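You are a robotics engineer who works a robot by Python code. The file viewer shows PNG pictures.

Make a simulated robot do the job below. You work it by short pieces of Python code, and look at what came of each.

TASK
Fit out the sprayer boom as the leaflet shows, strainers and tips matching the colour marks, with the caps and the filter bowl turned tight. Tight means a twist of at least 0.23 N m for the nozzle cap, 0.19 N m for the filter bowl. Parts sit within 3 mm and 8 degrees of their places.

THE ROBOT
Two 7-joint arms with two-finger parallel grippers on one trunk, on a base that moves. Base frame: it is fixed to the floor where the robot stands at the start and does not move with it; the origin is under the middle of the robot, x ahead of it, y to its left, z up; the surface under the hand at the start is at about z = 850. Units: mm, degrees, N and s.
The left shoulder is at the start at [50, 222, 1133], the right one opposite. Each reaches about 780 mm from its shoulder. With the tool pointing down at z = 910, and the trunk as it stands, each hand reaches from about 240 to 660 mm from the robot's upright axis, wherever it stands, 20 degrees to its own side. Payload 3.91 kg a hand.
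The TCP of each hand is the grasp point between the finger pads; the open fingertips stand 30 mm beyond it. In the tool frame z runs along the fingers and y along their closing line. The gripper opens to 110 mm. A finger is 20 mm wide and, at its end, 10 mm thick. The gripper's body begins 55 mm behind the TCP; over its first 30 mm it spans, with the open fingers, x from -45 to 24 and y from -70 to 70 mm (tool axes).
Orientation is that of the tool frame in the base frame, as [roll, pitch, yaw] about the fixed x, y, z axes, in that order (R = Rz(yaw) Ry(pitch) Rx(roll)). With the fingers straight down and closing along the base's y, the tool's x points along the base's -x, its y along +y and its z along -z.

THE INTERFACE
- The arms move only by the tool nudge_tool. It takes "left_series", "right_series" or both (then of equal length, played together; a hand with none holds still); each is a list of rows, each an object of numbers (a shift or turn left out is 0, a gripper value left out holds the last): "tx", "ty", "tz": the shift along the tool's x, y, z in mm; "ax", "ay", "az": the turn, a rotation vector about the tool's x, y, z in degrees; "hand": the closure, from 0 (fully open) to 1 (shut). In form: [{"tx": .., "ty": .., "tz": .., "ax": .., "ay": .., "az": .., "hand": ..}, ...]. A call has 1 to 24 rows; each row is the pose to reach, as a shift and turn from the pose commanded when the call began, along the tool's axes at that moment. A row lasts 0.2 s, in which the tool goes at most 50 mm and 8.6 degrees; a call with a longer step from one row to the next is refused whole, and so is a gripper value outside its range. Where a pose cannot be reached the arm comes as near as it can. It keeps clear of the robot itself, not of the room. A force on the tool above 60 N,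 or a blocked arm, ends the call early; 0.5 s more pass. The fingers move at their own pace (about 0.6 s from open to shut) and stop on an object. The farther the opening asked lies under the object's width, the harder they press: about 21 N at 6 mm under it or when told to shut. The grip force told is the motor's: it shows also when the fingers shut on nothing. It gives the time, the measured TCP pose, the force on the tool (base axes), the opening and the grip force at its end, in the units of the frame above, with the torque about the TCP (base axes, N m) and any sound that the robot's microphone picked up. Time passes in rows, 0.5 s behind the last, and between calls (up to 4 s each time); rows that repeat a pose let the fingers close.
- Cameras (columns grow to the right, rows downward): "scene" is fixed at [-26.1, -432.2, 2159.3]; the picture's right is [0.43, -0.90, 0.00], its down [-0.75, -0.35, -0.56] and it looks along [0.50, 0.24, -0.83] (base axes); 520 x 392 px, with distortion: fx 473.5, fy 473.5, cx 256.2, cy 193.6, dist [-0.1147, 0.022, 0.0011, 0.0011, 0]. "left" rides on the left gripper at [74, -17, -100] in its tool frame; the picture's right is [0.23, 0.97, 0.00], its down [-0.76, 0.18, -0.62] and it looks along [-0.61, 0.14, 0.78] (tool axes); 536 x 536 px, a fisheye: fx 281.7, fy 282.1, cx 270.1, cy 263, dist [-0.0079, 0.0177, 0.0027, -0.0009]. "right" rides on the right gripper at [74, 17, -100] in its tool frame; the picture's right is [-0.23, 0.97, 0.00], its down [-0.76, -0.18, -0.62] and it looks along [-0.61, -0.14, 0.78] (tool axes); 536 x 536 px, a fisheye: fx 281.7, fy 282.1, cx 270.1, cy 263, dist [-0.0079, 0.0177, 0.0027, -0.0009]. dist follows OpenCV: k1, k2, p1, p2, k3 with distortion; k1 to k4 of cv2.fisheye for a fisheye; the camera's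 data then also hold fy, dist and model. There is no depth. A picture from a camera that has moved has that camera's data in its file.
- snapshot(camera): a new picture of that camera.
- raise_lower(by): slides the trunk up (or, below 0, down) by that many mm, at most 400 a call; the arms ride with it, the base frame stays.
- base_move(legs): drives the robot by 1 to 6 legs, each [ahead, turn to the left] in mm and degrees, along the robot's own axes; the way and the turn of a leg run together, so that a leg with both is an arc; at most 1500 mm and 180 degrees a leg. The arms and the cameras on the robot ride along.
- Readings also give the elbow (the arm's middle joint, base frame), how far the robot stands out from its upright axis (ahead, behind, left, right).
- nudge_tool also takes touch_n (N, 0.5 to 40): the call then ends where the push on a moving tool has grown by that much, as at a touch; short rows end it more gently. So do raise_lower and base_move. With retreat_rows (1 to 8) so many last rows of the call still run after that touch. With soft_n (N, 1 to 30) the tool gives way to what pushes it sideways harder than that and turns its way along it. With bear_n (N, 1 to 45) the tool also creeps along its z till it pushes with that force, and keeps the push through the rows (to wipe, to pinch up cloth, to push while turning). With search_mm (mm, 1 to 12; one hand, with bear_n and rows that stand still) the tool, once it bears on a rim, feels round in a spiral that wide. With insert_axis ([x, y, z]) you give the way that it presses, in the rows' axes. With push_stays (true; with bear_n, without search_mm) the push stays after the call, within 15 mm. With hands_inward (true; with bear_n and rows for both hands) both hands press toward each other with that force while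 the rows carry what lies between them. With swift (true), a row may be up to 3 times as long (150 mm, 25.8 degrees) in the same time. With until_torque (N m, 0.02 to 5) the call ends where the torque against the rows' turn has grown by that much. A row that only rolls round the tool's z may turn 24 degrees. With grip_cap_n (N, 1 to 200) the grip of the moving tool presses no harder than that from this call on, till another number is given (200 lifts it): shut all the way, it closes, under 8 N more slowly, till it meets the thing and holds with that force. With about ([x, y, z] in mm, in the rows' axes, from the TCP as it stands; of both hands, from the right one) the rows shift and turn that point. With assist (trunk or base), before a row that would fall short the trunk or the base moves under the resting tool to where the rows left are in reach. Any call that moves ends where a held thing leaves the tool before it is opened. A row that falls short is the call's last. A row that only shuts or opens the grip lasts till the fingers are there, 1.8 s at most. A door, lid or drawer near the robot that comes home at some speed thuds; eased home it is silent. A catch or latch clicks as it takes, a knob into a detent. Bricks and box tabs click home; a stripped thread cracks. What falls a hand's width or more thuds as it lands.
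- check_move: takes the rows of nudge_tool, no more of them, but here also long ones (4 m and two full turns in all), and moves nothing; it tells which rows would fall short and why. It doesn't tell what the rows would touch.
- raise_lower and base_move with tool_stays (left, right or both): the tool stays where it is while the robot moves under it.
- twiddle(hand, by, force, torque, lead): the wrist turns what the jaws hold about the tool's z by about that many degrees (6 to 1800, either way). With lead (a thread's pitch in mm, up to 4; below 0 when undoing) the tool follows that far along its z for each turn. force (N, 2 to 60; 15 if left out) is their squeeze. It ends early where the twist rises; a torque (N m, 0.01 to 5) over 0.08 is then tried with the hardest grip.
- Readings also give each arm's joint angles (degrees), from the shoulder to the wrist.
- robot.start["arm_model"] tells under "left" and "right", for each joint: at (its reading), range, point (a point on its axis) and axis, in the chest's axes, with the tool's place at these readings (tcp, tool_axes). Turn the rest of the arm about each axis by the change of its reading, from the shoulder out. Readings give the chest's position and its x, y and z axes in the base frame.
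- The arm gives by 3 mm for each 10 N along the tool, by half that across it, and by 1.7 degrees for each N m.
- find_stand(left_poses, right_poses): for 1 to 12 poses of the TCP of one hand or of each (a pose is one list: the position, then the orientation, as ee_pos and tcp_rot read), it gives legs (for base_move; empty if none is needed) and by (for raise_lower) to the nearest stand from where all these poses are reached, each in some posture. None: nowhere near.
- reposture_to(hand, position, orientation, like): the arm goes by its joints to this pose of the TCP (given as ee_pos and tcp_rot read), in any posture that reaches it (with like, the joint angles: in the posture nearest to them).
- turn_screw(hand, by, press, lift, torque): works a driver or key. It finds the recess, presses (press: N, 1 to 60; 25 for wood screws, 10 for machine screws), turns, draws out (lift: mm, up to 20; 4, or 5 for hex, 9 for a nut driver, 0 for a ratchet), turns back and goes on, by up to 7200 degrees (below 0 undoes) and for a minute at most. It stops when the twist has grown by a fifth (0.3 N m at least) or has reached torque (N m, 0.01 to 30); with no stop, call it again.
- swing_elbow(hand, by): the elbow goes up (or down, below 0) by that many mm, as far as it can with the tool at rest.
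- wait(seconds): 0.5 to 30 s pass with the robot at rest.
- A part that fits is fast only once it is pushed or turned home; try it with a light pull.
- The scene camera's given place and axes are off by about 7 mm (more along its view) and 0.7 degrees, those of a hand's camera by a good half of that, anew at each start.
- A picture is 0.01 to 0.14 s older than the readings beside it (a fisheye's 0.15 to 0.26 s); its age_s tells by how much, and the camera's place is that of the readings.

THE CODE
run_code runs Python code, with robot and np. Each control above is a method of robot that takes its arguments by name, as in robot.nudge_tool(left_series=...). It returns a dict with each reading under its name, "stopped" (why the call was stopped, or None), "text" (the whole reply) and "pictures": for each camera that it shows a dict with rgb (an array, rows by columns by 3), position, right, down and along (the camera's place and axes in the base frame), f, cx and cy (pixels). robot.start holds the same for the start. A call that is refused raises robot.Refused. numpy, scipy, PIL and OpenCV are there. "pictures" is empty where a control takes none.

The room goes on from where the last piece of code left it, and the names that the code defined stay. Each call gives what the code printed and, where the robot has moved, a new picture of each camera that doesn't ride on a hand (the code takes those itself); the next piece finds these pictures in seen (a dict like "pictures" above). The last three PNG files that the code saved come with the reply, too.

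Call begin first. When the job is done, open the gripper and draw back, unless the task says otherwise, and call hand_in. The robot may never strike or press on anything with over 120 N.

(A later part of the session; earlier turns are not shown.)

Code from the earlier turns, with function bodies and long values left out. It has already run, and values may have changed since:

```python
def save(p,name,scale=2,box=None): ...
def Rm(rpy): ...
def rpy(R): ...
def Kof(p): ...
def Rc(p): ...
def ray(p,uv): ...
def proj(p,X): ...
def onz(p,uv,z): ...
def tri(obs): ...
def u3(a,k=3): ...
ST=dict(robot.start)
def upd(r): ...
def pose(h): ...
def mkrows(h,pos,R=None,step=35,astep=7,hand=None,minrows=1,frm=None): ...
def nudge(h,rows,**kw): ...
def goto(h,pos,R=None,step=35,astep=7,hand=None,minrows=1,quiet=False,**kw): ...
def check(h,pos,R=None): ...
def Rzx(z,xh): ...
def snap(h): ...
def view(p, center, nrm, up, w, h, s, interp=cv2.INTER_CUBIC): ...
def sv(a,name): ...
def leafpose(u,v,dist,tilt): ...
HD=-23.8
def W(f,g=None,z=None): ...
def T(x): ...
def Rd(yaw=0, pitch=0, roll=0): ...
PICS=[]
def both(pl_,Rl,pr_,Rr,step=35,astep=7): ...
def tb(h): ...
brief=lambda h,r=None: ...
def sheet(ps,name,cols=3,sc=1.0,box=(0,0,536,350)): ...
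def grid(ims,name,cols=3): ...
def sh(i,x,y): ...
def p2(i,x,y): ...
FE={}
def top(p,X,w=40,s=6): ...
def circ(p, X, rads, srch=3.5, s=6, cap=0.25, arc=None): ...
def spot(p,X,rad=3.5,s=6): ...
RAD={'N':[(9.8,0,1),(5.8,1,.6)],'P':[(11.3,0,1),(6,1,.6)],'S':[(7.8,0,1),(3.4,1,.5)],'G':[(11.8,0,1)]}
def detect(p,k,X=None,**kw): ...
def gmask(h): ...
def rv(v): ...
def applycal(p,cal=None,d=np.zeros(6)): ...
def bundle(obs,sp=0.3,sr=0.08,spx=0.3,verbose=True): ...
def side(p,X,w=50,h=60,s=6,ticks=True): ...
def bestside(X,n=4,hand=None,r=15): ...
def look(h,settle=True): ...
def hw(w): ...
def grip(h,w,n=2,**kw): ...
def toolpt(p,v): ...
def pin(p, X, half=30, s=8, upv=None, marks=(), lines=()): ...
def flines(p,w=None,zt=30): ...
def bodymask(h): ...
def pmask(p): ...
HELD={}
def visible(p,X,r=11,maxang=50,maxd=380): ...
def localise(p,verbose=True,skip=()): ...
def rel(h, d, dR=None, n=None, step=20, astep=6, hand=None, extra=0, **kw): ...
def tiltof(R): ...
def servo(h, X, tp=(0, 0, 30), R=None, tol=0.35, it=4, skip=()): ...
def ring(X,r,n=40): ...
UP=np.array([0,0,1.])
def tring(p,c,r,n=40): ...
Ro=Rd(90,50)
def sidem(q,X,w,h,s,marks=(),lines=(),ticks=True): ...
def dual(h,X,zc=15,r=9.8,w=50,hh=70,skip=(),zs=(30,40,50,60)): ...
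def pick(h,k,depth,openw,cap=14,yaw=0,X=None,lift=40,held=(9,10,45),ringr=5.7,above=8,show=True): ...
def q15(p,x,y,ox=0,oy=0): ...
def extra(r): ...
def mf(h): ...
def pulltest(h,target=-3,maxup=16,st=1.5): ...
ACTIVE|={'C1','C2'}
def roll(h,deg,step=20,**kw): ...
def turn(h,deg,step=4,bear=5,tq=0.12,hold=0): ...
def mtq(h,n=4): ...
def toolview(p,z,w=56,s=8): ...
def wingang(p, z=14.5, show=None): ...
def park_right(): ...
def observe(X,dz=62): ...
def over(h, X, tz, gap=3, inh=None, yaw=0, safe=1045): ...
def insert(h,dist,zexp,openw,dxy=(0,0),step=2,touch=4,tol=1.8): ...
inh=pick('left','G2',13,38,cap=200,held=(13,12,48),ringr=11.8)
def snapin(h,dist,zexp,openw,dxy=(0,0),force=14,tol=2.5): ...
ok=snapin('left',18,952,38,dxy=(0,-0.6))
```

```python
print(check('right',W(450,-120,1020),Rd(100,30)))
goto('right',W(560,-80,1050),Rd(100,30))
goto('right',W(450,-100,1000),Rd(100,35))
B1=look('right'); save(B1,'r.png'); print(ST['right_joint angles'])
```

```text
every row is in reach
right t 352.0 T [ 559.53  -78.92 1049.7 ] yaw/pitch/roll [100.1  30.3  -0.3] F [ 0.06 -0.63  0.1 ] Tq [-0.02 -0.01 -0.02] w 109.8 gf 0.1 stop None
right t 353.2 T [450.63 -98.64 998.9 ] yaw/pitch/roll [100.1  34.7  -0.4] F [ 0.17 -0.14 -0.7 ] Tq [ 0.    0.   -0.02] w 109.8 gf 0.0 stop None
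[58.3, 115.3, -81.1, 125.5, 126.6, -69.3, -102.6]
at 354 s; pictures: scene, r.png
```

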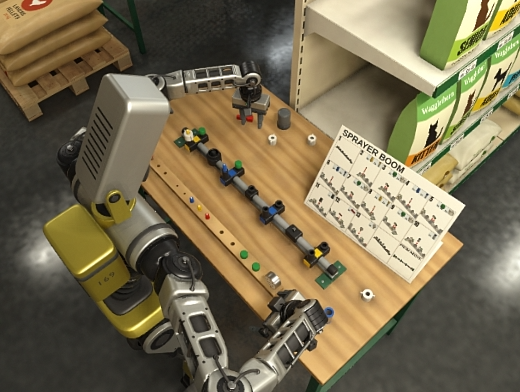

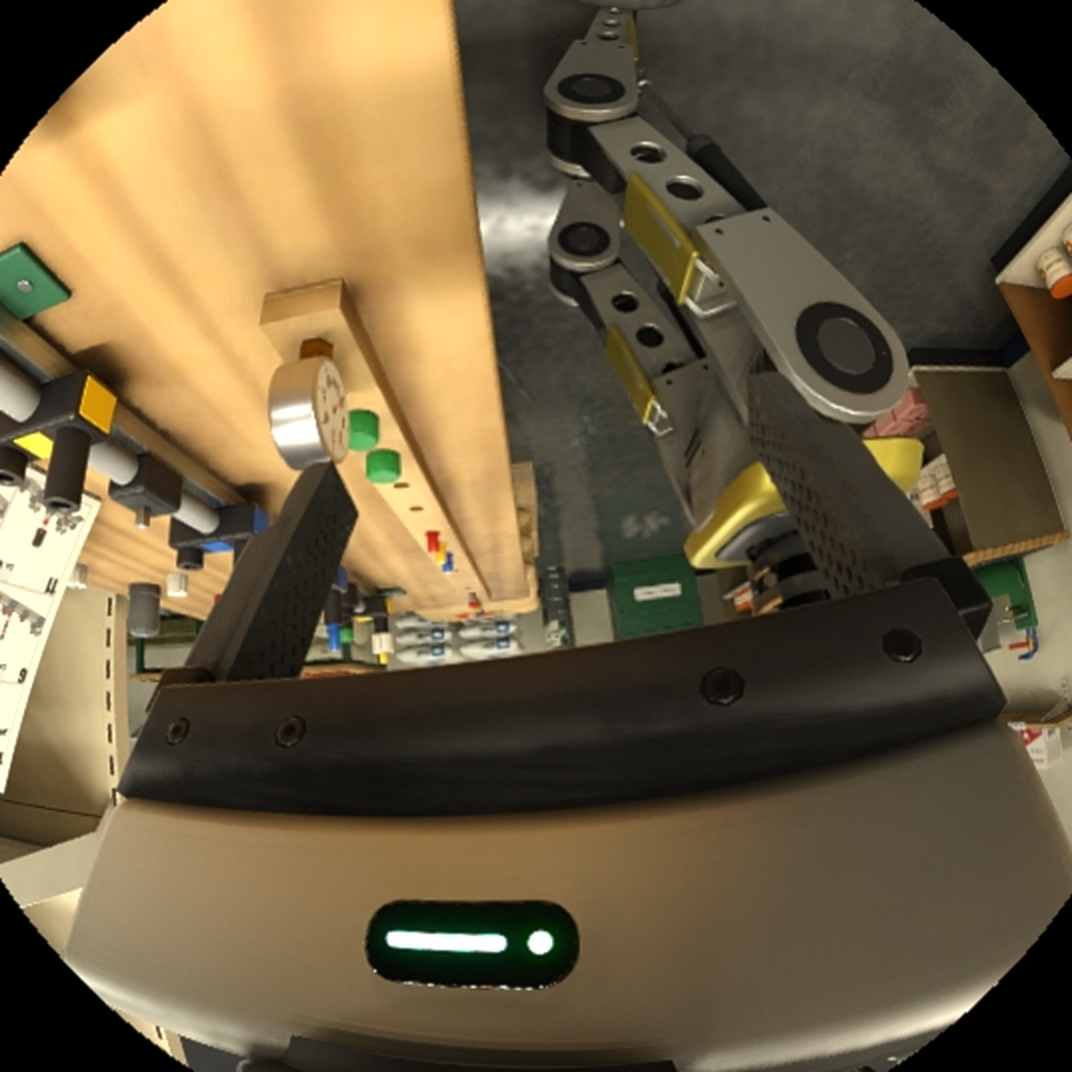

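```python
def ong(p,uv,g):
    d=T(ray(p,uv)[0]); c=T(p['position']); return c+d*(g-c[1])/d[1]
print('cam',T(B1['position']),'axis',T([326.6,141,0]))
for nm,uv,gs in[('hip front',(686,548),(200,260,330)),('thigh',(683,302),(100,130)),('thigh low',(627,215),(100,130)),('knee',(546,100),(70,110)),('hip joint',(850,347),(50,80)),('thigh L',(650,432),(350,390)),('knee L',(550,245),(330,370))]:
    print(nm,[ong(B1,u3(uv,2),g) for g in gs])
print('edge',T(onz(B1,u3([[460,60],[490,330],[518,560]],2),851)))
```

```text
cam [ 450.93 -213.28 1038.66] axis [241.93 260.81   0.  ]
hip front [array([333.93, 200.  , 940.95]), array([316.94, 260.  , 926.77]), array([297.12, 330.  , 910.22])]
thigh [array([322.19, 100.  , 784.94]), array([309.86, 130.  , 760.65])]
thigh low [array([343.42, 100.  , 686.97]), array([333.12, 130.  , 653.29])]
knee [array([390.35,  70.  , 539.37]), array([381.8 , 110.  , 468.87])]
hip joint [array([237.37,  50.  , 863.31]), array([213.03,  80.  , 843.32])]
thigh L [array([304.66, 350.  , 767.46]), array([294.27, 390.  , 748.2 ])]
knee L [array([380.82, 330.  , 480.9 ]), array([375.66, 370.  , 439.83])]
edge [[ 456.02 -126.64  851.  ]
 [ 459.9    28.38  851.  ]
 [ 473.43  523.79  851.  ]]
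at 354 s; pictures: none, as the robot has not moved
```

```python
goto('right',W(560,-80,1060),Rd(90,40),quiet=True)
goto('right',W(610,60,1060),Ro,quiet=True)
goto('left',W(780,430,1030),Rd(30),quiet=True)
def drive(d,turn_=0):
    r=upd(robot.base_move(legs=[[d,turn_]])); extra(r); x=ST['robot x, y, heading']; print('axis',T([x[0],x[1],0]),'heading',x[2]-HD)
drive(70)
print(check('left',FE['C2']+UP*70,Rd(30)));print(check('left',FE['C2']+UP*13,Rd(30)))
```

```text
axis [312.9  265.66   0.  ] heading 0.40000000000000213
every row is in reach
every row is in reach
at 358 s; pictures: scene
```

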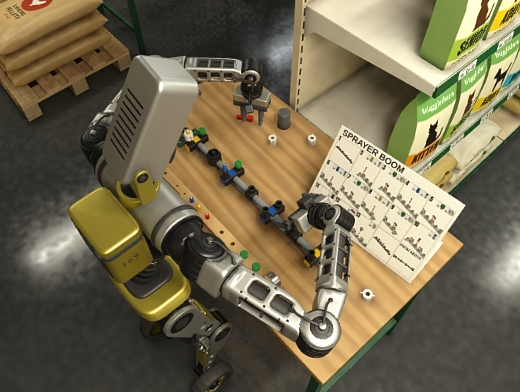

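```python
goto('left',FE['C2']+UP*120,Rd(-3),hand=hw(50),quiet=True)
inh=pick('left','C2',17,50,cap=200,yaw=-3,held=(22,12,40),ringr=15)
p=PICS[-1]; sv(toolview(p,inh[2]),'a.png')
```

```text
servo 0 n 1 err [0.36 0.17 1.01] ang 0.34 read-tcp [-0.36 -1.11 -0.09]
no features
in hand [-0.41  0.76 12.91]
left t 365.7 T [926.39 410.34 889.5 ] yaw/pitch/roll [-2.9 -0.1  0.2] F [0.47 1.41 0.6 ] Tq [-0.03  0.02  0.  ] w 28.5 gf 20.6 stop None
left t 367.5 T [926.43 411.23 930.7 ] yaw/pitch/roll [-2.9 -0.1  0.2] F [-0.19 -0.3  -0.1 ] Tq [-0.01  0.01 -0.03] w 28.5 gf 20.9 stop None
no features
at 368 s; pictures: scene, b.png, a.png
```

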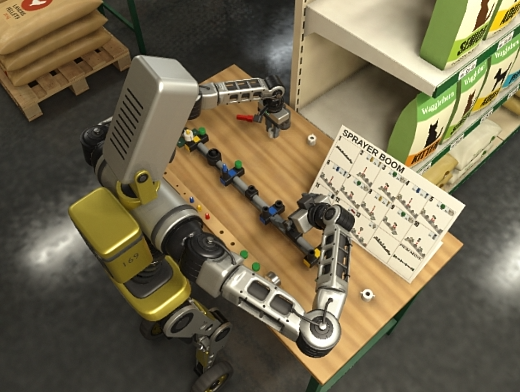

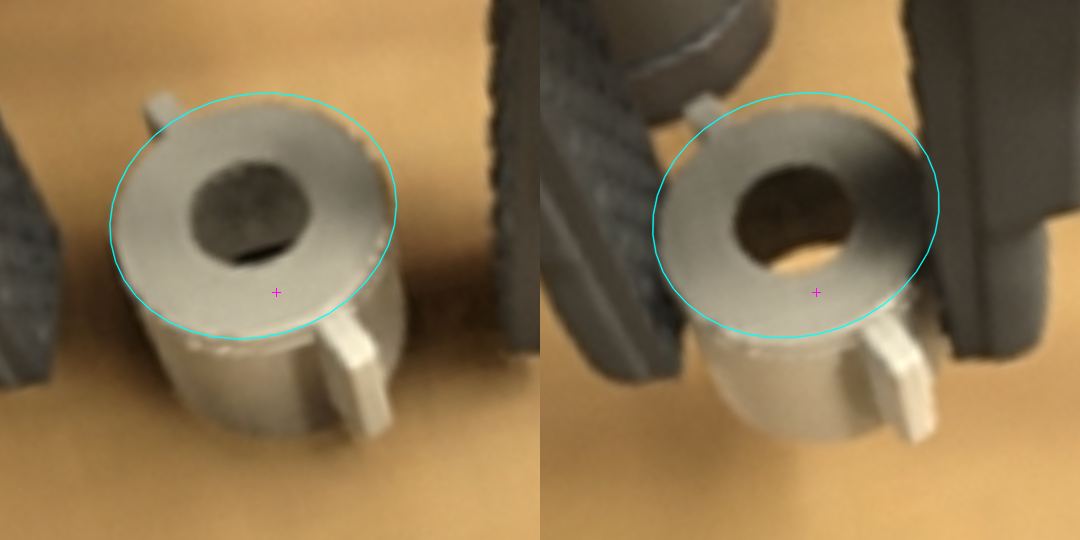

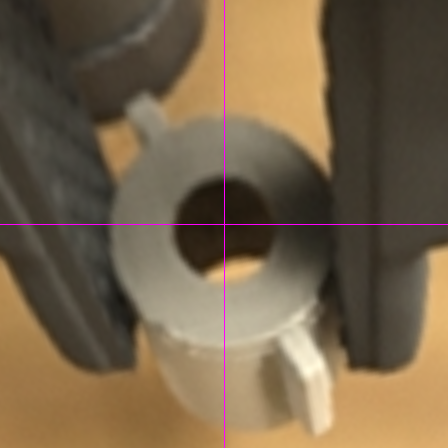

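```python
rel('left',[0,0,130],step=30)
goto('left',W(790,400,1060),Rd(0),quiet=True)
drive(-70)
r=roll('left',-147);extra(r)
inh=np.array([0.5,0,13])
over('left',FE['N2']+UP*30,38,gap=5,inh=inh,yaw=147,safe=1060)
goto('right',W(666,255,1005),Ro,quiet=True)
p,q=dual('left',FE['N2']+UP*28,r=5.7,zc=0)
```

```text
axis [243.13 263.52   0.  ] heading 0.5
 n 4 corr [ -0.83  -0.71 -12.04] tilt [147.15   0.07  -0.16]
 loc ['GP', 'N3', 'P3', 'T5'] d [ 0.21  0.27  0.62 -0.    0.03  0.04] rms 0.28 tcp [ 677.98  372.47 1011.52] read-tcp [-0.8  -0.25  0.58]
tip-target [-1.03  0.04 15.28] tilt [147.21   0.07  -0.24]
at 380 s; pictures: scene, a.png
```

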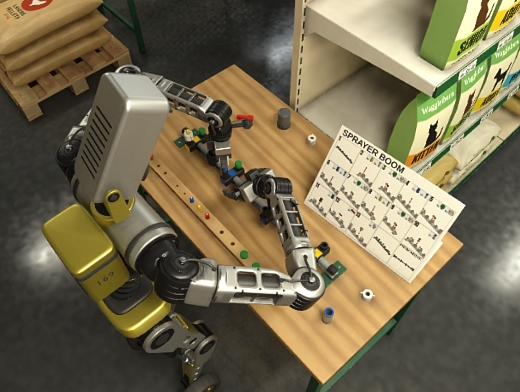

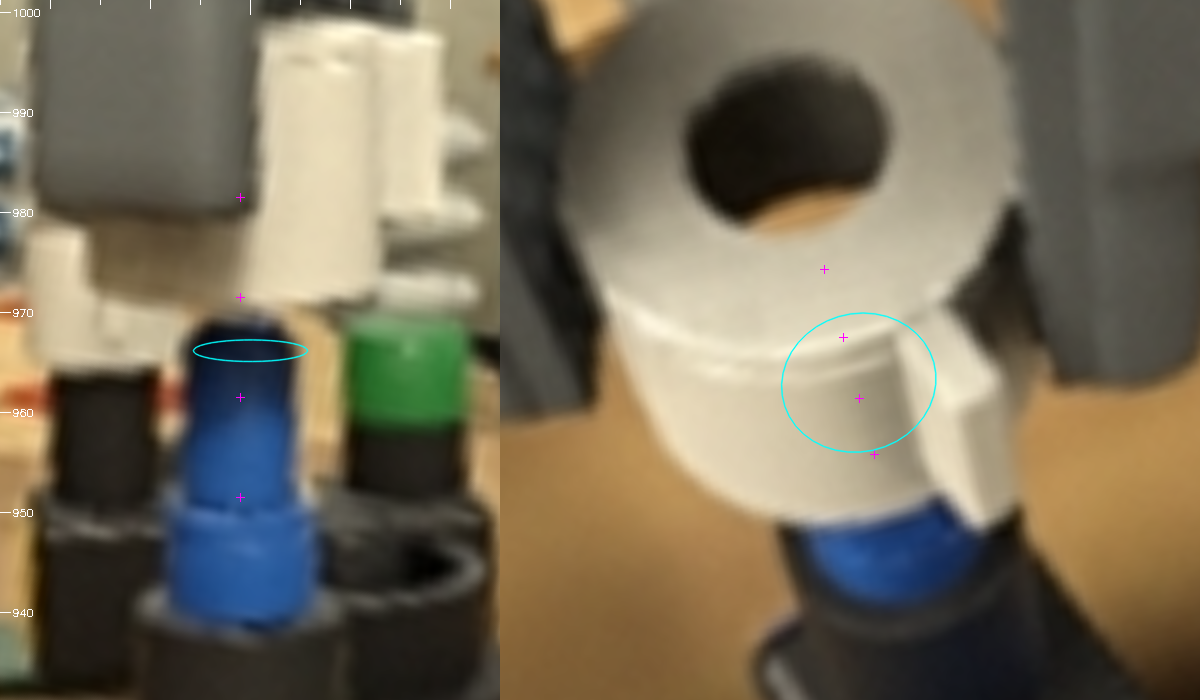

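```python
r=rel('left',[0.5,0,-20],step=2,touch_n=3);tb('left')
if not r['stopped']: r=rel('left',[0,0,-27],step=1.2,touch_n=3);tb('left')
p,q=dual('left',FE['N2']+UP*20,r=5.7,zc=0)
goto('right',W(666,170,1010),Ro,quiet=True)
```

```text
left t 382.3 T [679.28 371.18 991.5 ] yaw/pitch/roll [147.2  -0.   -0.2] F [-0.93  0.13  0.  ] Tq [ 0.01  0.   -0.04] w 28.5 gf 21.1 stop None
left t 386.8 T [678.78 372.06 970.1 ] yaw/pitch/roll [147.2  -0.   -0.2] F [-0.65  0.48 -0.8 ] Tq [0.03 0.   0.03] w 28.5 gf 20.6 stop stopped in row 20 (left hand): the force on the tool changed by as much as was asked; the commanded pose now lies on the row's line, as far along as the tool got
 loc ['GP', 'T5'] d [ 0.65  0.5  -0.28  0.03  0.02  0.07] rms 0.25 tcp [679.13 372.93 969.48] read-tcp [-0.35 -0.87  0.62]
tip-target [  0.1    0.56 -18.76] tilt [147.15   0.17  -0.32]
at 388 s; pictures: scene, a.png
```

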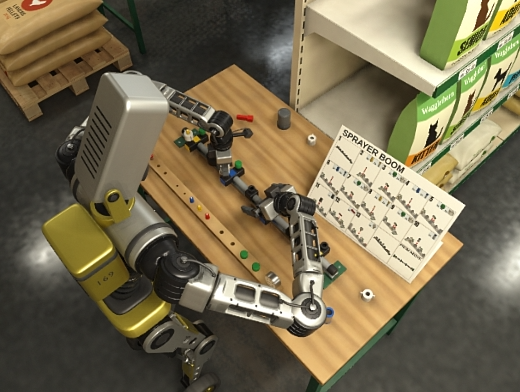

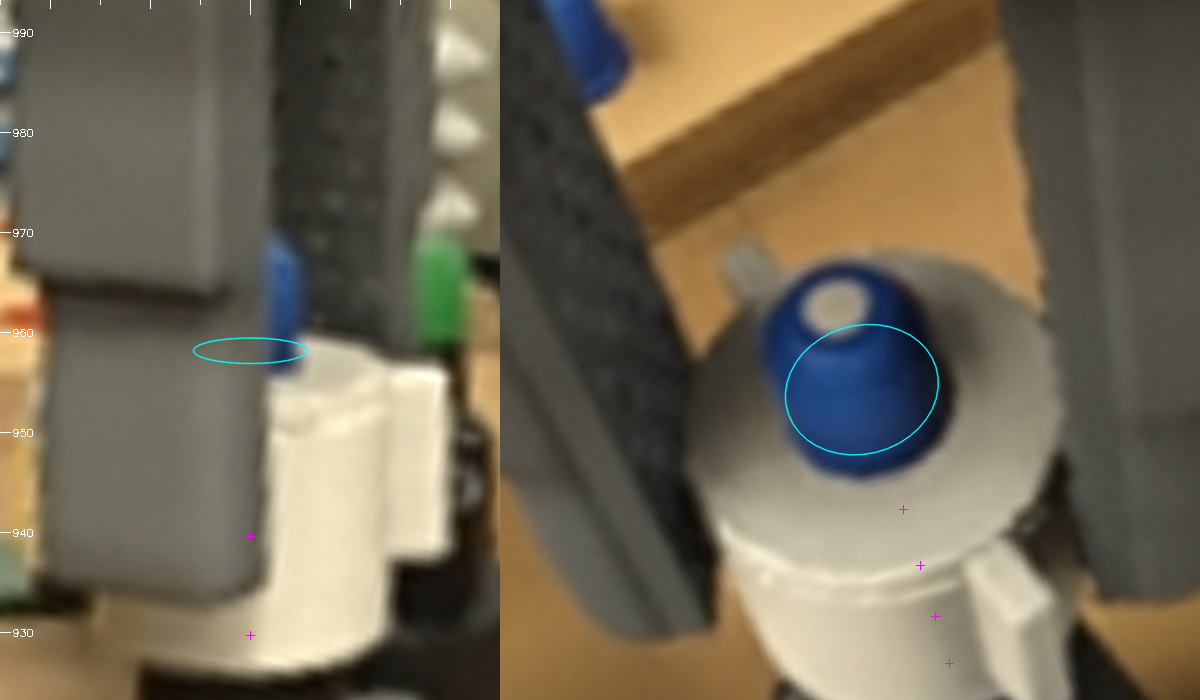

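```python
def tighten(h,target=0.34,maxn=30,st=1.5,bear=4):
    log=[]
    for i in range(maxn):
        rows=[{'az':st/2},{'az':st},{'az':st},{'az':st}]
        r=nudge(h,rows,**({'bear_n':bear} if bear else {})); extra(r); t0=T(ST[h+'_torque'])[2]; t=mtq(h,2)[2]
        log.append((round(tiltof(pose(h)[1])[0],1),round(t0,2),round(t,2)))
        if t>target or 'crack' in r['text']: break
    print([tuple(map(float,l)) for l in log]); tb(h); return t
r=turn('left',60,step=4)
if not r['stopped']: r=turn('left',24,step=2,tq=0.16)
ims=[toolview(look('left'),14)]
t=tighten('left')
ims.append(toolview(look('left'),14)); grid(ims,'a.png',2)
```

```text
left t 391.8 T [678.71 372.47 968.6 ] yaw/pitch/roll [87.1  0.2 -0.2] F [-2.1   3.77  4.4 ] Tq [0.01 0.   0.02] w 28.5 gf 21.3 stop None
left t 395.6 T [678.58 372.52 968.1 ] yaw/pitch/roll [68.9  0.1 -0.2] F [-1.21  0.01 -0.2 ] Tq [-0.01 -0.02 -0.18] w 28.5 gf 21.0 stop stopped in row 10 (left hand): the torque grew by the amount asked; the commanded pose is now the measured one
  >> stopped in row 10 (left hand): the torque grew by the amount asked; the commanded pose is now the measured one
[(68.5, 0.21, 0.19), (67.0, 0.22, 0.22), (65.8, 0.2, 0.23), (64.0, 0.22, 0.2), (62.7, 0.26, 0.25), (61.1, 0.24, 0.26), (59.7, 0.25, 0.23), (57.9, 0.25, 0.25), (56.7, 0.37, 0.36)]
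left t 414.2 T [678.49 372.48 966.7 ] yaw/pitch/roll [56.7  0.1 -0.1] F [-0.33 -0.25  4.3 ] Tq [-0.01  0.05  0.32] w 28.5 gf 21.3 stop None
at 415 s; pictures: scene, a.png
```

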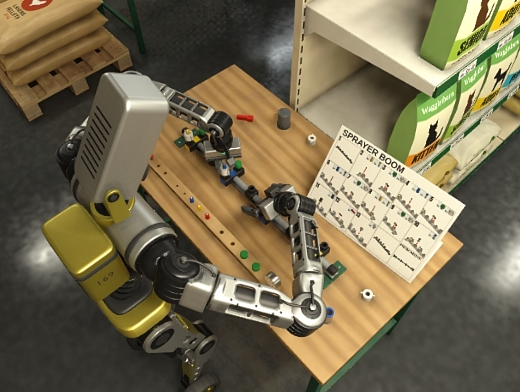

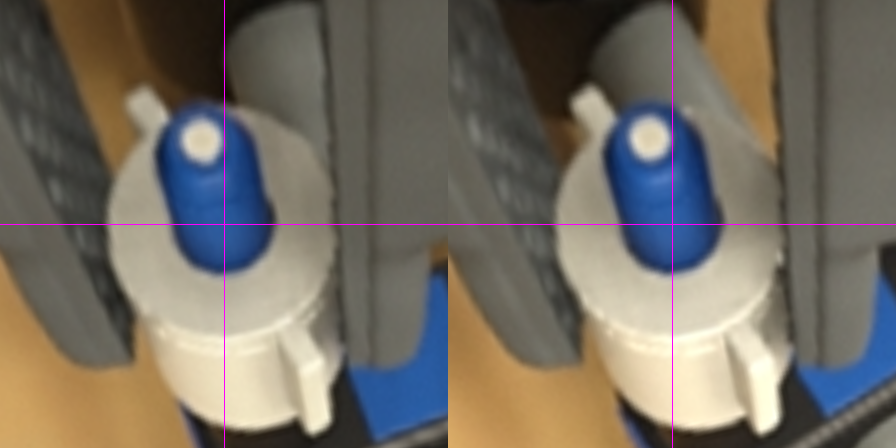

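```python
t=tighten('left',target=0.3,maxn=2,st=0.7)
grip('left',50,n=2); HELD.pop('left',None)
rel('left',[0,0,60],step=10)
goto('left',W(655,340,1045),Rd(0))
goto('right',W(666,225,1005),Ro,quiet=True)
p,q=dual('left',FE['N2']+UP*15,r=15,zc=0)
```

```text
[(56.3, 0.38, 0.36)]
left t 416.6 T [678.49 372.48 966.7 ] yaw/pitch/roll [56.3  0.1 -0.2] F [-1.57 -0.15  4.1 ] Tq [-0.02  0.06  0.37] w 28.8 gf 21.2 stop None
left t 421.5 T [ 654.81  340.17 1044.3 ] yaw/pitch/roll [-0.3  0.2  0.2] F [0.64 0.28 0.3 ] Tq [ 0.04 -0.02 -0.02] w 49.7 gf 0.1 stop None
 loc ['N3', 'P3', 'T3', 'T4', 'T5'] d [-0.33  1.05  0.19  0.04  0.02 -0.  ] rms 0.23 tcp [ 655.3   340.55 1045.55] read-tcp [-0.6  -0.86 -1.25]
tip-target [-23.63 -31.93  62.31] tilt [-0.18  0.22  0.16]
at 423 s; pictures: scene, a.png
```

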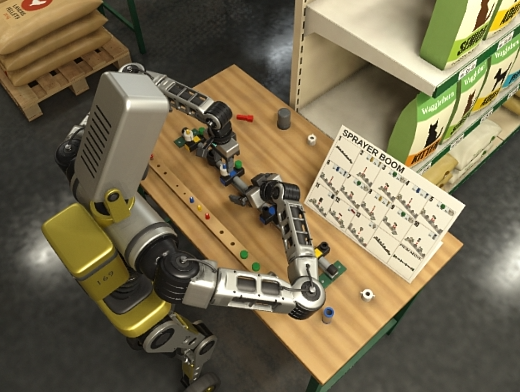

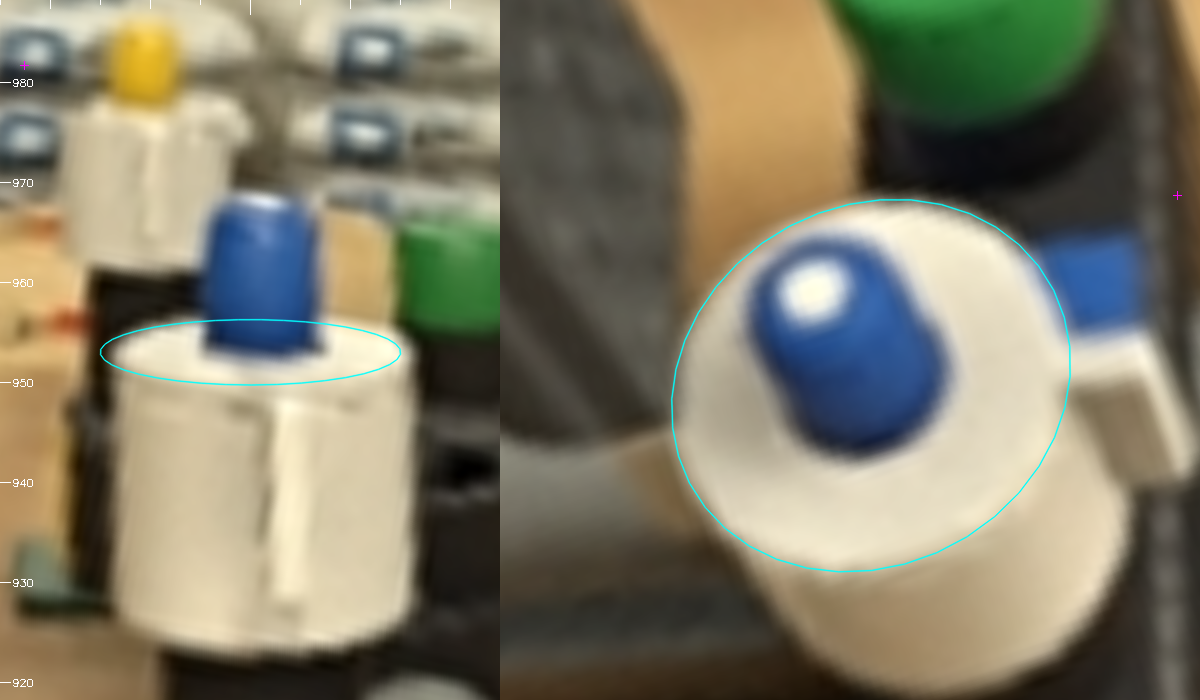

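```python
def park_right(): goto('right',W(640,-40,1070),Ro,quiet=True)
park_right()
goto('left',W(560,700,1045),Rd(),hand=hw(27),quiet=True)
inh=pick('left','S1',7,27,held=(9,20,60),ringr=7.6)
over('left',FE['N3'],60,inh=inh,safe=1065)
observe(FE['N3'])
p,q=dual('left',FE['N3'])
```

```text
servo 0 n 3 err [-0.76  0.33  1.7 ] ang 0.31 read-tcp [-1.43 -0.74 -0.2 ]
 servo 1 n 3 err [-1.15  0.24 -0.31] ang 0.47 read-tcp [-0.75 -0.41  1.19]
 servo 2 n 3 err [ 0.42  0.51 -0.25] ang 0.35 read-tcp [-0.85  0.16  0.55]
in hand [-0.29 -0.19 22.33]
left t 436.2 T [549.49 713.52 911.8 ] yaw/pitch/roll [-0.1 -0.1 -0.3] F [0.33 0.25 0.3 ] Tq [-0.02 -0.04 -0.02] w 14.4 gf 13.1 stop None
left t 438.0 T [550.11 714.34 952.1 ] yaw/pitch/roll [-0.1 -0.1 -0.3] F [-0.21  0.23  0.  ] Tq [ 0.04  0.01 -0.01] w 14.4 gf 12.9 stop None
 n 7 corr [ -0.53  -1.7  -11.06] tilt [-0.18  0.29  0.16]
 loc ['BR', 'GP', 'N4', 'P4', 'T3', 'T4', 'T5'] d [-0.7  -0.21  1.24 -0.13  0.01 -0.15] rms 0.24 tcp [ 675.83  171.97 1002.64] read-tcp [ 0.04 -0.22 -1.04]
tip-target [-0.77 -0.99 33.07] tilt [-0.17  0.3   0.15]
at 448 s; pictures: scene, b.png, a.png
```

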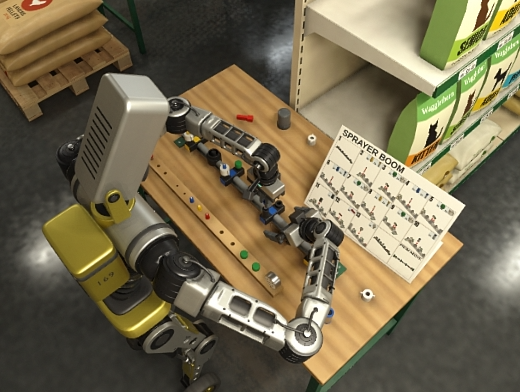

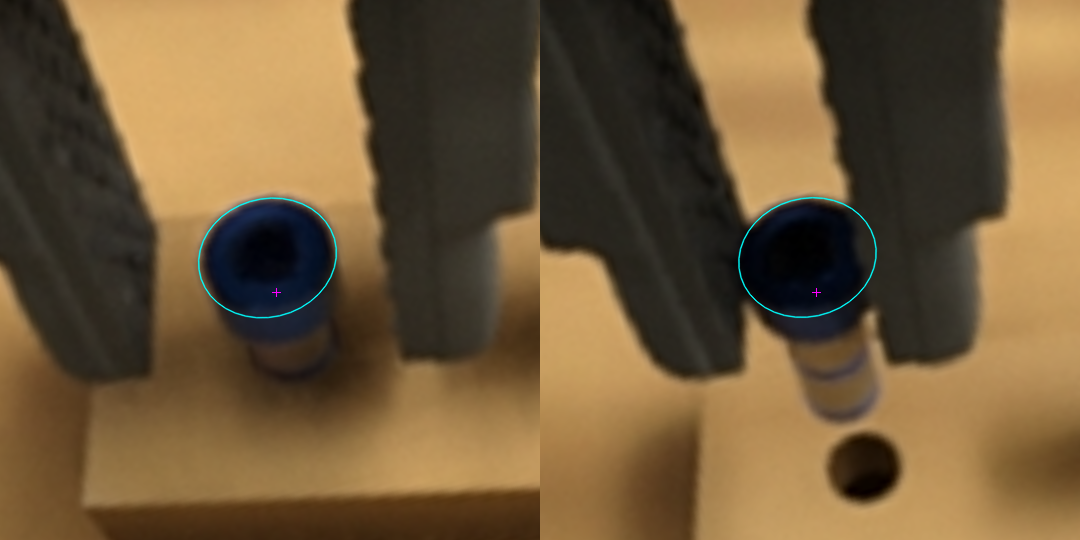

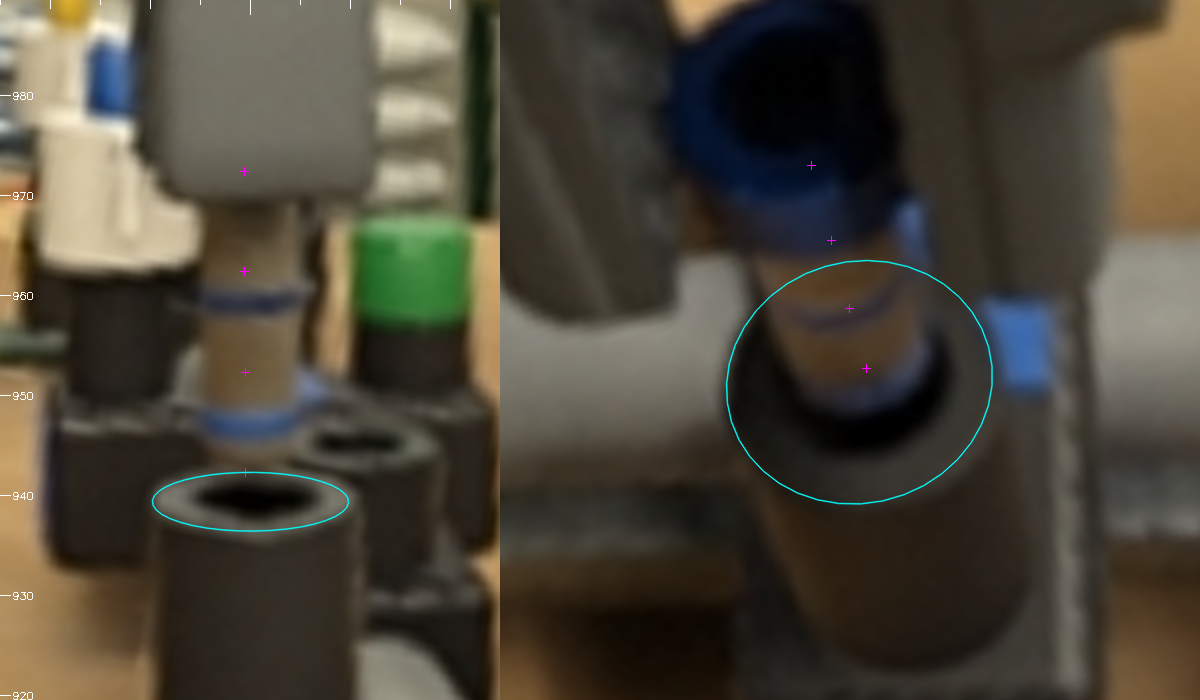

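```python
rel('left',[0.4,0.6,-1],n=2)
ok=insert('left',35,969.8,27)
ACTIVE.discard('N3')
H3=FE['N3']+UP*8
p,q=dual('left',H3,r=7.6,zc=10)
```

```text
left t 452.7 T [676.74 172.24 970.9 ] yaw/pitch/roll [0.1 0.3 0.4] F [0.23 0.97 0.3 ] Tq [-0.04 -0.01  0.03] w 14.4 gf 13.0 stop stopped in row 18 (left hand): the force on the tool changed by as much as was asked; the commanded pose now lies on the row's line, as far along as the tool got
 loc ['BR', 'GP', 'N4', 'P4', 'T3', 'T4', 'T5'] d [-1.41  0.57  1.05 -0.09  0.04 -0.08] rms 0.24 tcp [ 675.63  173.42 1005.46] read-tcp [ 0.47  0.29 -1.06]
tip-target [-0.96  0.46 27.89] tilt [-0.17  0.33  0.16]
at 455 s; pictures: scene, a.png
```

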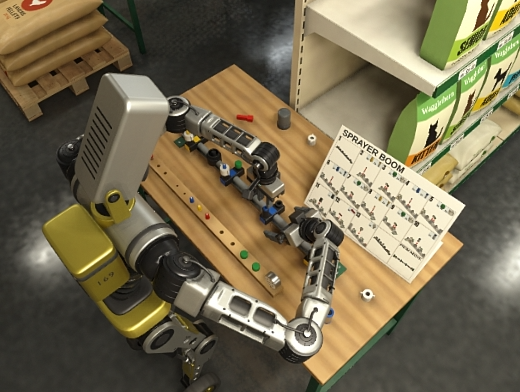

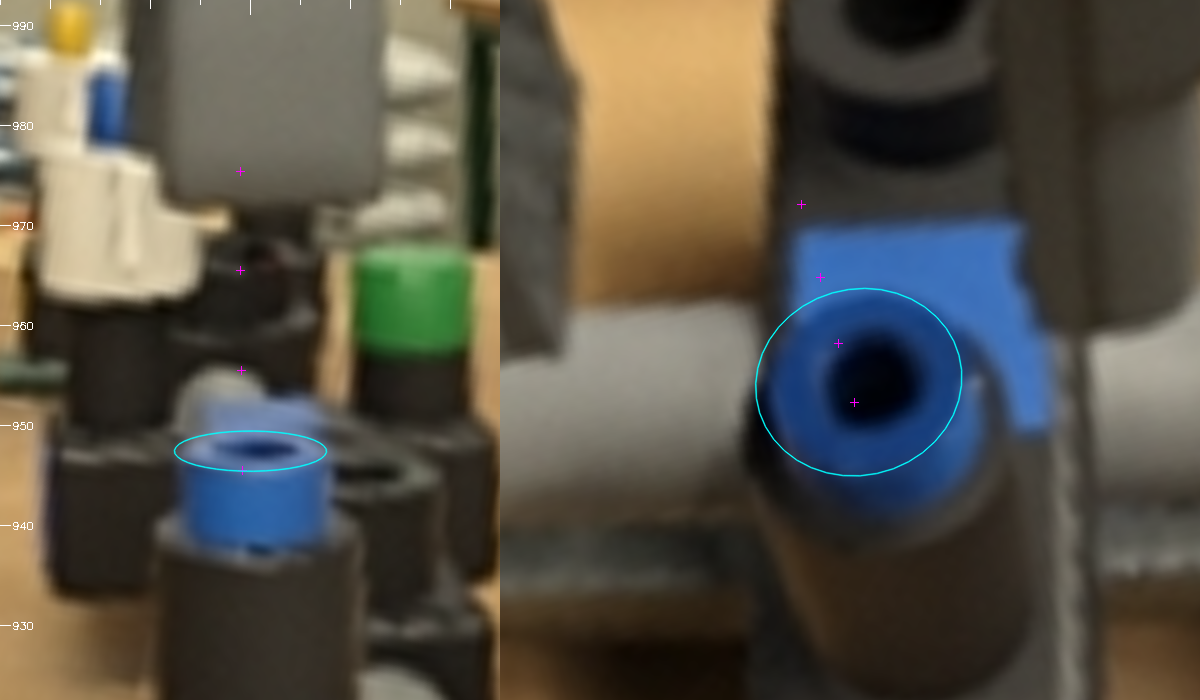

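```python
Xn,sc,_=circ(p,H3,RAD['S']); print(T(Xn-H3),sc); H3=Xn
park_right()
rel('left',[0,0,50],step=25)
goto('left',W(560,380,1050),Rd(),hand=hw(24),quiet=True)
inh=pick('left','T3',12,24)
over('left',H3,44,inh=inh,safe=1055)
observe(FE['N3'])
p,q=dual('left',H3,r=7.6,zc=10)
```

```text
[-0.62 -1.17  0.  ] 1.3296654768523528
 servo 0 n 3 err [-1.71 -1.66  0.95] ang 0.06 read-tcp [-0.49  0.4  -0.55]
 servo 1 n 3 err [-0.22 -0.27 -0.4 ] ang 0.14 read-tcp [-0.16 -0.14 -0.5 ]
in hand [ 0.83  0.67 16.58]
left t 466.3 T [547.93 388.23 907.  ] yaw/pitch/roll [ 0.4 -0.1  0. ] F [ 0.36 -0.06  0.1 ] Tq [-0.02  0.   -0.04] w 11.1 gf 12.1 stop None
left t 468.0 T [546.36 390.05 947.3 ] yaw/pitch/roll [ 0.4 -0.1  0. ] F [-0.47 -0.43  0.4 ] Tq [-0.01 -0.01  0.01] w 11.1 gf 12.1 stop None
 n 6 corr [  1.03  -1.28 -11.92] tilt [-0.31  0.04 -0.12]
 loc ['BR', 'GP', 'N4', 'P4', 'T4', 'T5'] d [-0.54  0.69  1.06 -0.07  0.02 -0.18] rms 0.29 tcp [676.99 172.46 995.62] read-tcp [ 0.57 -0.84 -1.52]
tip-target [ 0.93  0.55 18.05] tilt [-0.26  0.14 -0.07]
at 476 s; pictures: scene, b.png, a.png
```

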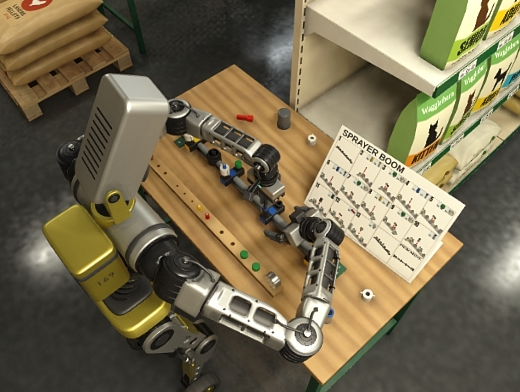

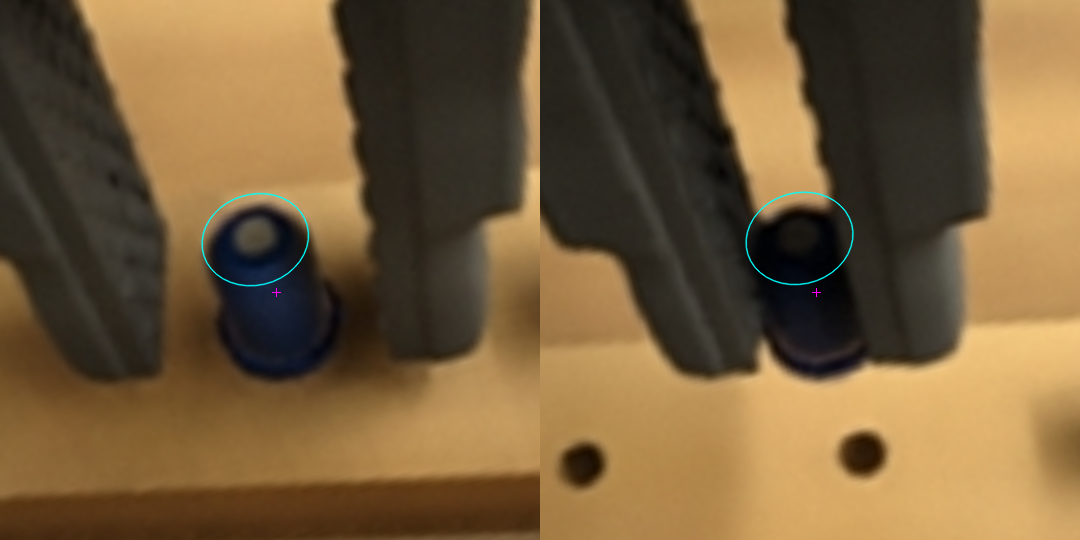

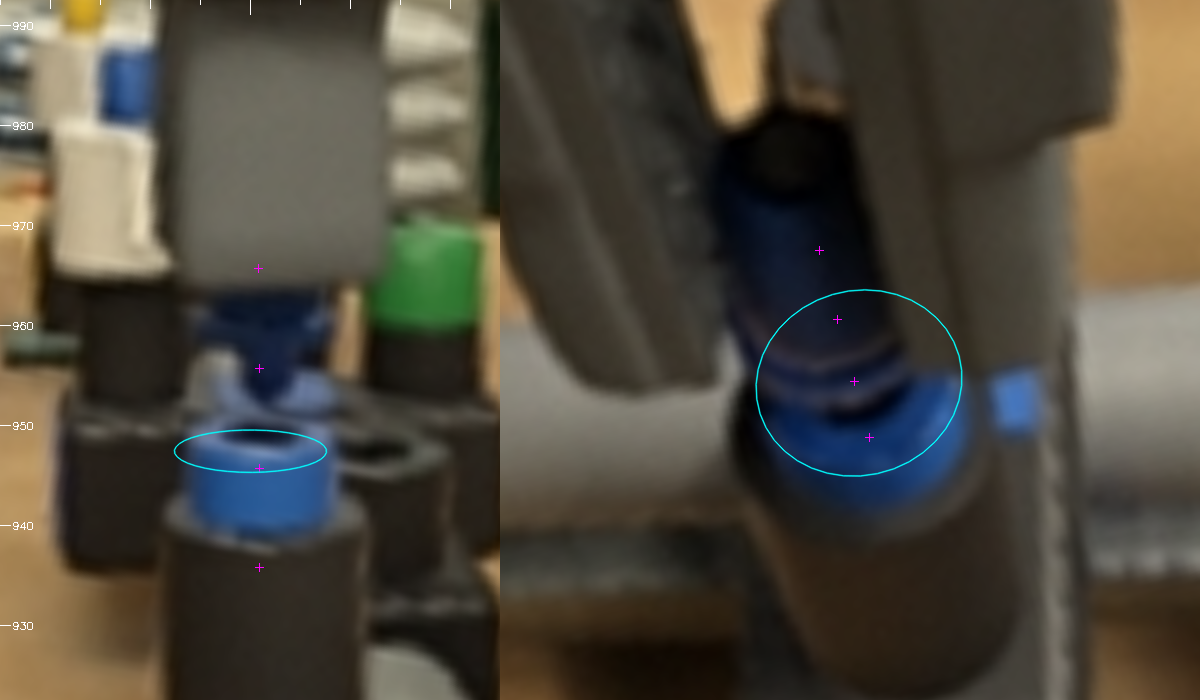

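```python
rel('left',[-0.6,-0.5,-1],n=2)
ok=insert('left',12,986.3,24,step=1,touch=3)
p,q=dual('left',H3,r=7.6,zc=10)
```

```text
left t 479.8 T [675.36 171.42 986.6 ] yaw/pitch/roll [-0.1  0.1 -0. ] F [0.55 0.24 0.4 ] Tq [-0.02  0.    0.  ] w 11.1 gf 12.5 stop stopped in row 11 (left hand): the force on the tool changed by as much as was asked; the commanded pose now lies on the row's line, as far along as the tool got
 loc ['BR', 'GP', 'N4', 'P4', 'T4', 'T5'] d [-1.17  0.44  1.25 -0.04  0.04 -0.14] rms 0.19 tcp [ 676.9   171.08 1020.76] read-tcp [-0.13 -0.14 -1.26]
tip-target [ 0.8  -0.85 43.19] tilt [-0.29  0.07 -0.11]
at 482 s; pictures: scene, a.png
```

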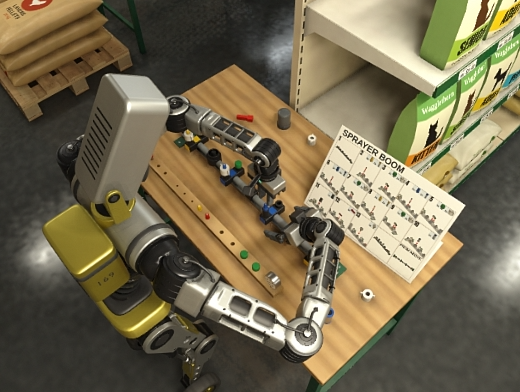

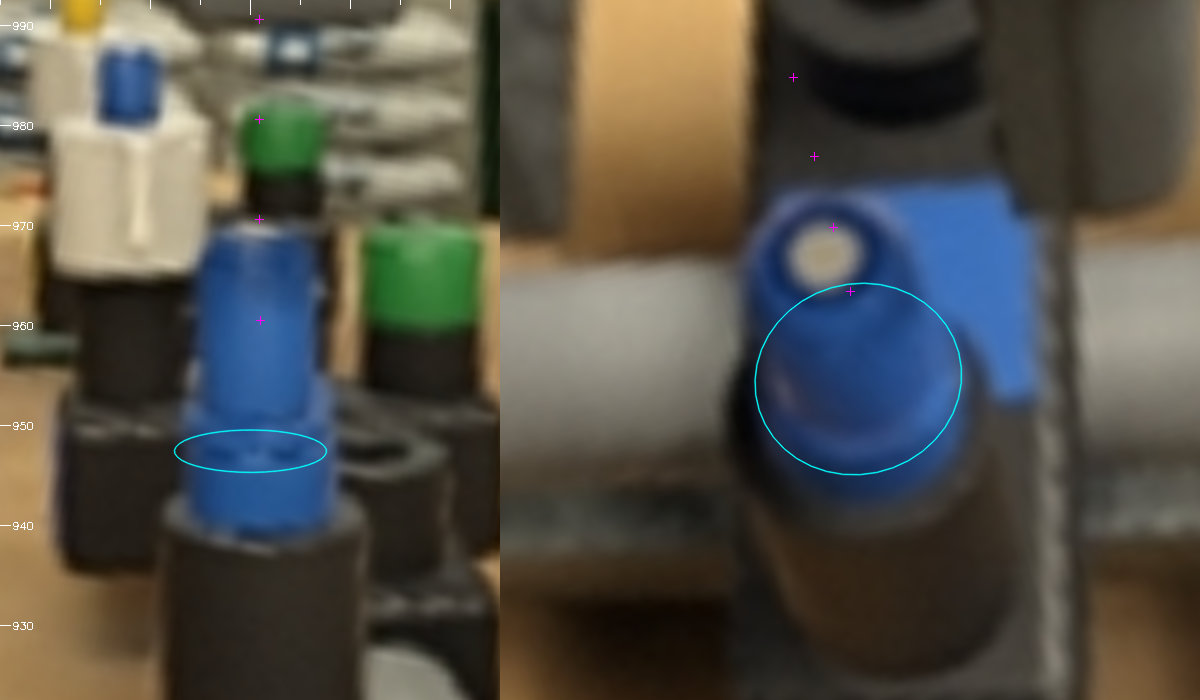

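```python
def park_right(): goto('right',W(640,-110,1070),Ro,quiet=True)
park_right()
rel('left',[0,0,30],step=25)
FE['G3']=W(544.4,124.5,885.3)
print(check('left',FE['G3']+UP*60,Rd()),check('left',FE['G3']+UP*15,Rd()),check('left',FE['P3']+UP*30,Rd()))
```

```text
every row is in reach every row is in reach every row is in reach
at 485 s; pictures: scene
```

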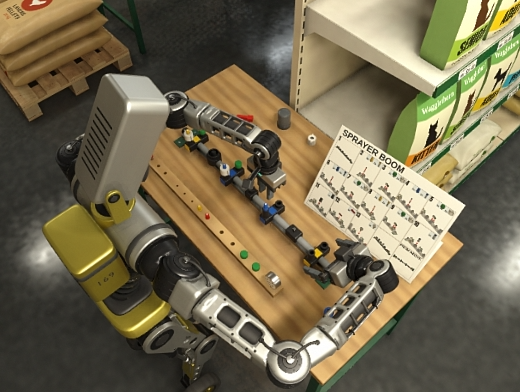

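```python
goto('left',W(550,130,1040),Rd(),hand=hw(38),quiet=True)
inh=pick('left','G3',13,38,cap=200,held=(13,12,48),ringr=11.8)
over('left',FE['P3'],45,inh=inh,safe=1045)
goto('right',W(700,-60,1060),Ro,quiet=True)
observe(FE['P3'])
p,q=dual('left',FE['P3'],r=11.3,zc=15)
```

```text
servo 0 n 2 err [-0.36 -0.43 -2.38] ang 0.35 read-tcp [-0.33 -0.73 -0.77]
 servo 1 n 2 err [0.09 0.4  0.12] ang 0.42 read-tcp [-0.81 -0.06  0.72]
in hand [ 0.9   0.85 16.65]
left t 493.0 T [542.64 122.93 900.8 ] yaw/pitch/roll [-0.2  0.2 -0. ] F [0.76 0.01 0.5 ] Tq [ 0.02  0.03 -0.05] w 22.7 gf 21.2 stop None
left t 494.8 T [543.36 124.02 942.1 ] yaw/pitch/roll [-0.2  0.2 -0.1] F [ 0.59  0.15 -1.4 ] Tq [-0.02 -0.01  0.02] w 22.7 gf 21.0 stop None
 n 2 corr [  1.54   0.57 -12.93] tilt [ 0.04 -0.12  0.01]
 loc ['GP'] d [-0.37  0.32 -0.04  0.    0.01  0.01] rms 0.04 tcp [734.13 173.44 962.15] read-tcp [-1.19 -1.    0.55]
tip-target [ 0.97  0.97 17.94] tilt [ 0.26 -0.08 -0.09]
at 504 s; pictures: scene, b.png, a.png
```

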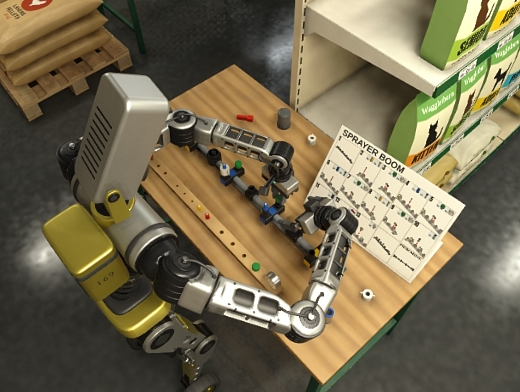

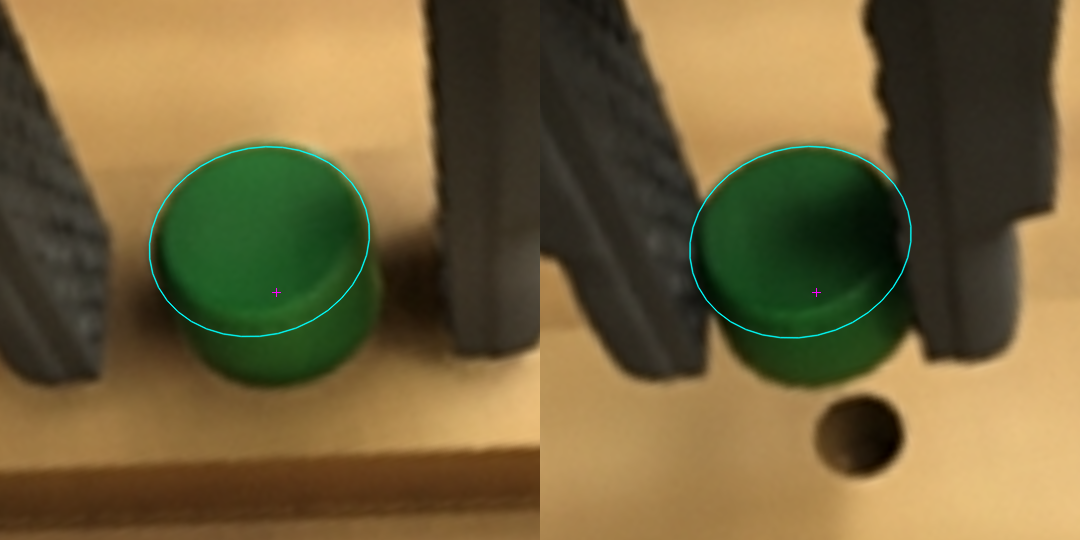

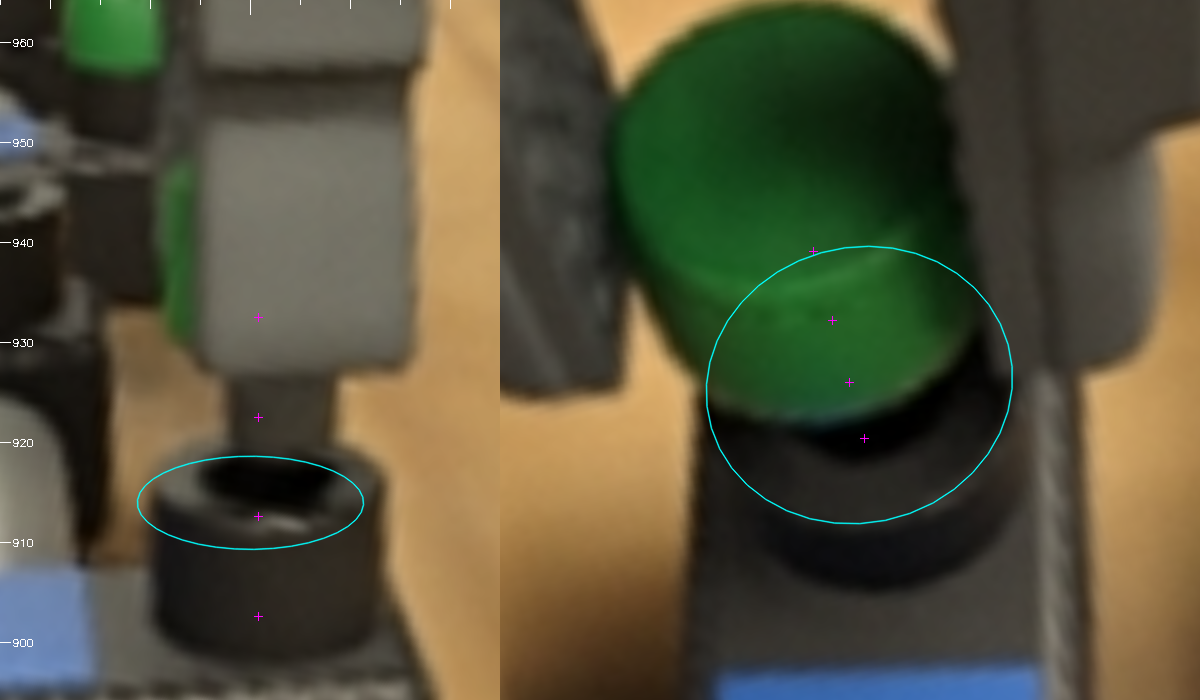

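```python
ok=snapin('left',18,952,38,dxy=(-1.2,-1.1)); print(ok)
ACTIVE.discard('P3')
p,q=dual('left',FE['P3'],r=11.3,zc=15)
```

```text
left t 507.8 T [732.89 171.32 953.3 ] yaw/pitch/roll [ 0.2 -0.   0. ] F [-0.96 -0.31 -0.2 ] Tq [ 0.01 -0.03  0.01] w 22.7 gf 21.2 stop stopped in row 11 (left hand): the force on the tool changed by as much as was asked; the commanded pose now lies on the row's line, as far along as the tool got
  >> stopped in row 11 (left hand): the force on the tool changed by as much as was asked; the commanded pose now lies on the row's line, as far along as the tool got
left t 509.9 T [732.61 171.2  947.1 ] yaw/pitch/roll [ 0.2  0.1 -0.2] F [-1.39  2.66 14.6 ] Tq [0.06 0.02 0.02] w 22.7 gf 20.9 stop None
  >> heard: snap
  up 1.5 F [-0.7   0.45  2.57] dz 0.1
  up 3.0 F [-0.14  0.23 -0.06] dz 0.1
  up 4.5 F [-0.16 -0.52 -5.61] dz 0.1
True
 loc ['GP', 'P4'] d [-0.57 -0.05  0.93  0.01  0.01 -0.13] rms 0.22 tcp [731.86 171.8  983.7 ] read-tcp [-0.38  0.98 -0.4 ]
tip-target [-1.31 -0.67 39.49] tilt [ 0.01 -0.1  -0.08]
at 517 s; pictures: scene, a.png
```

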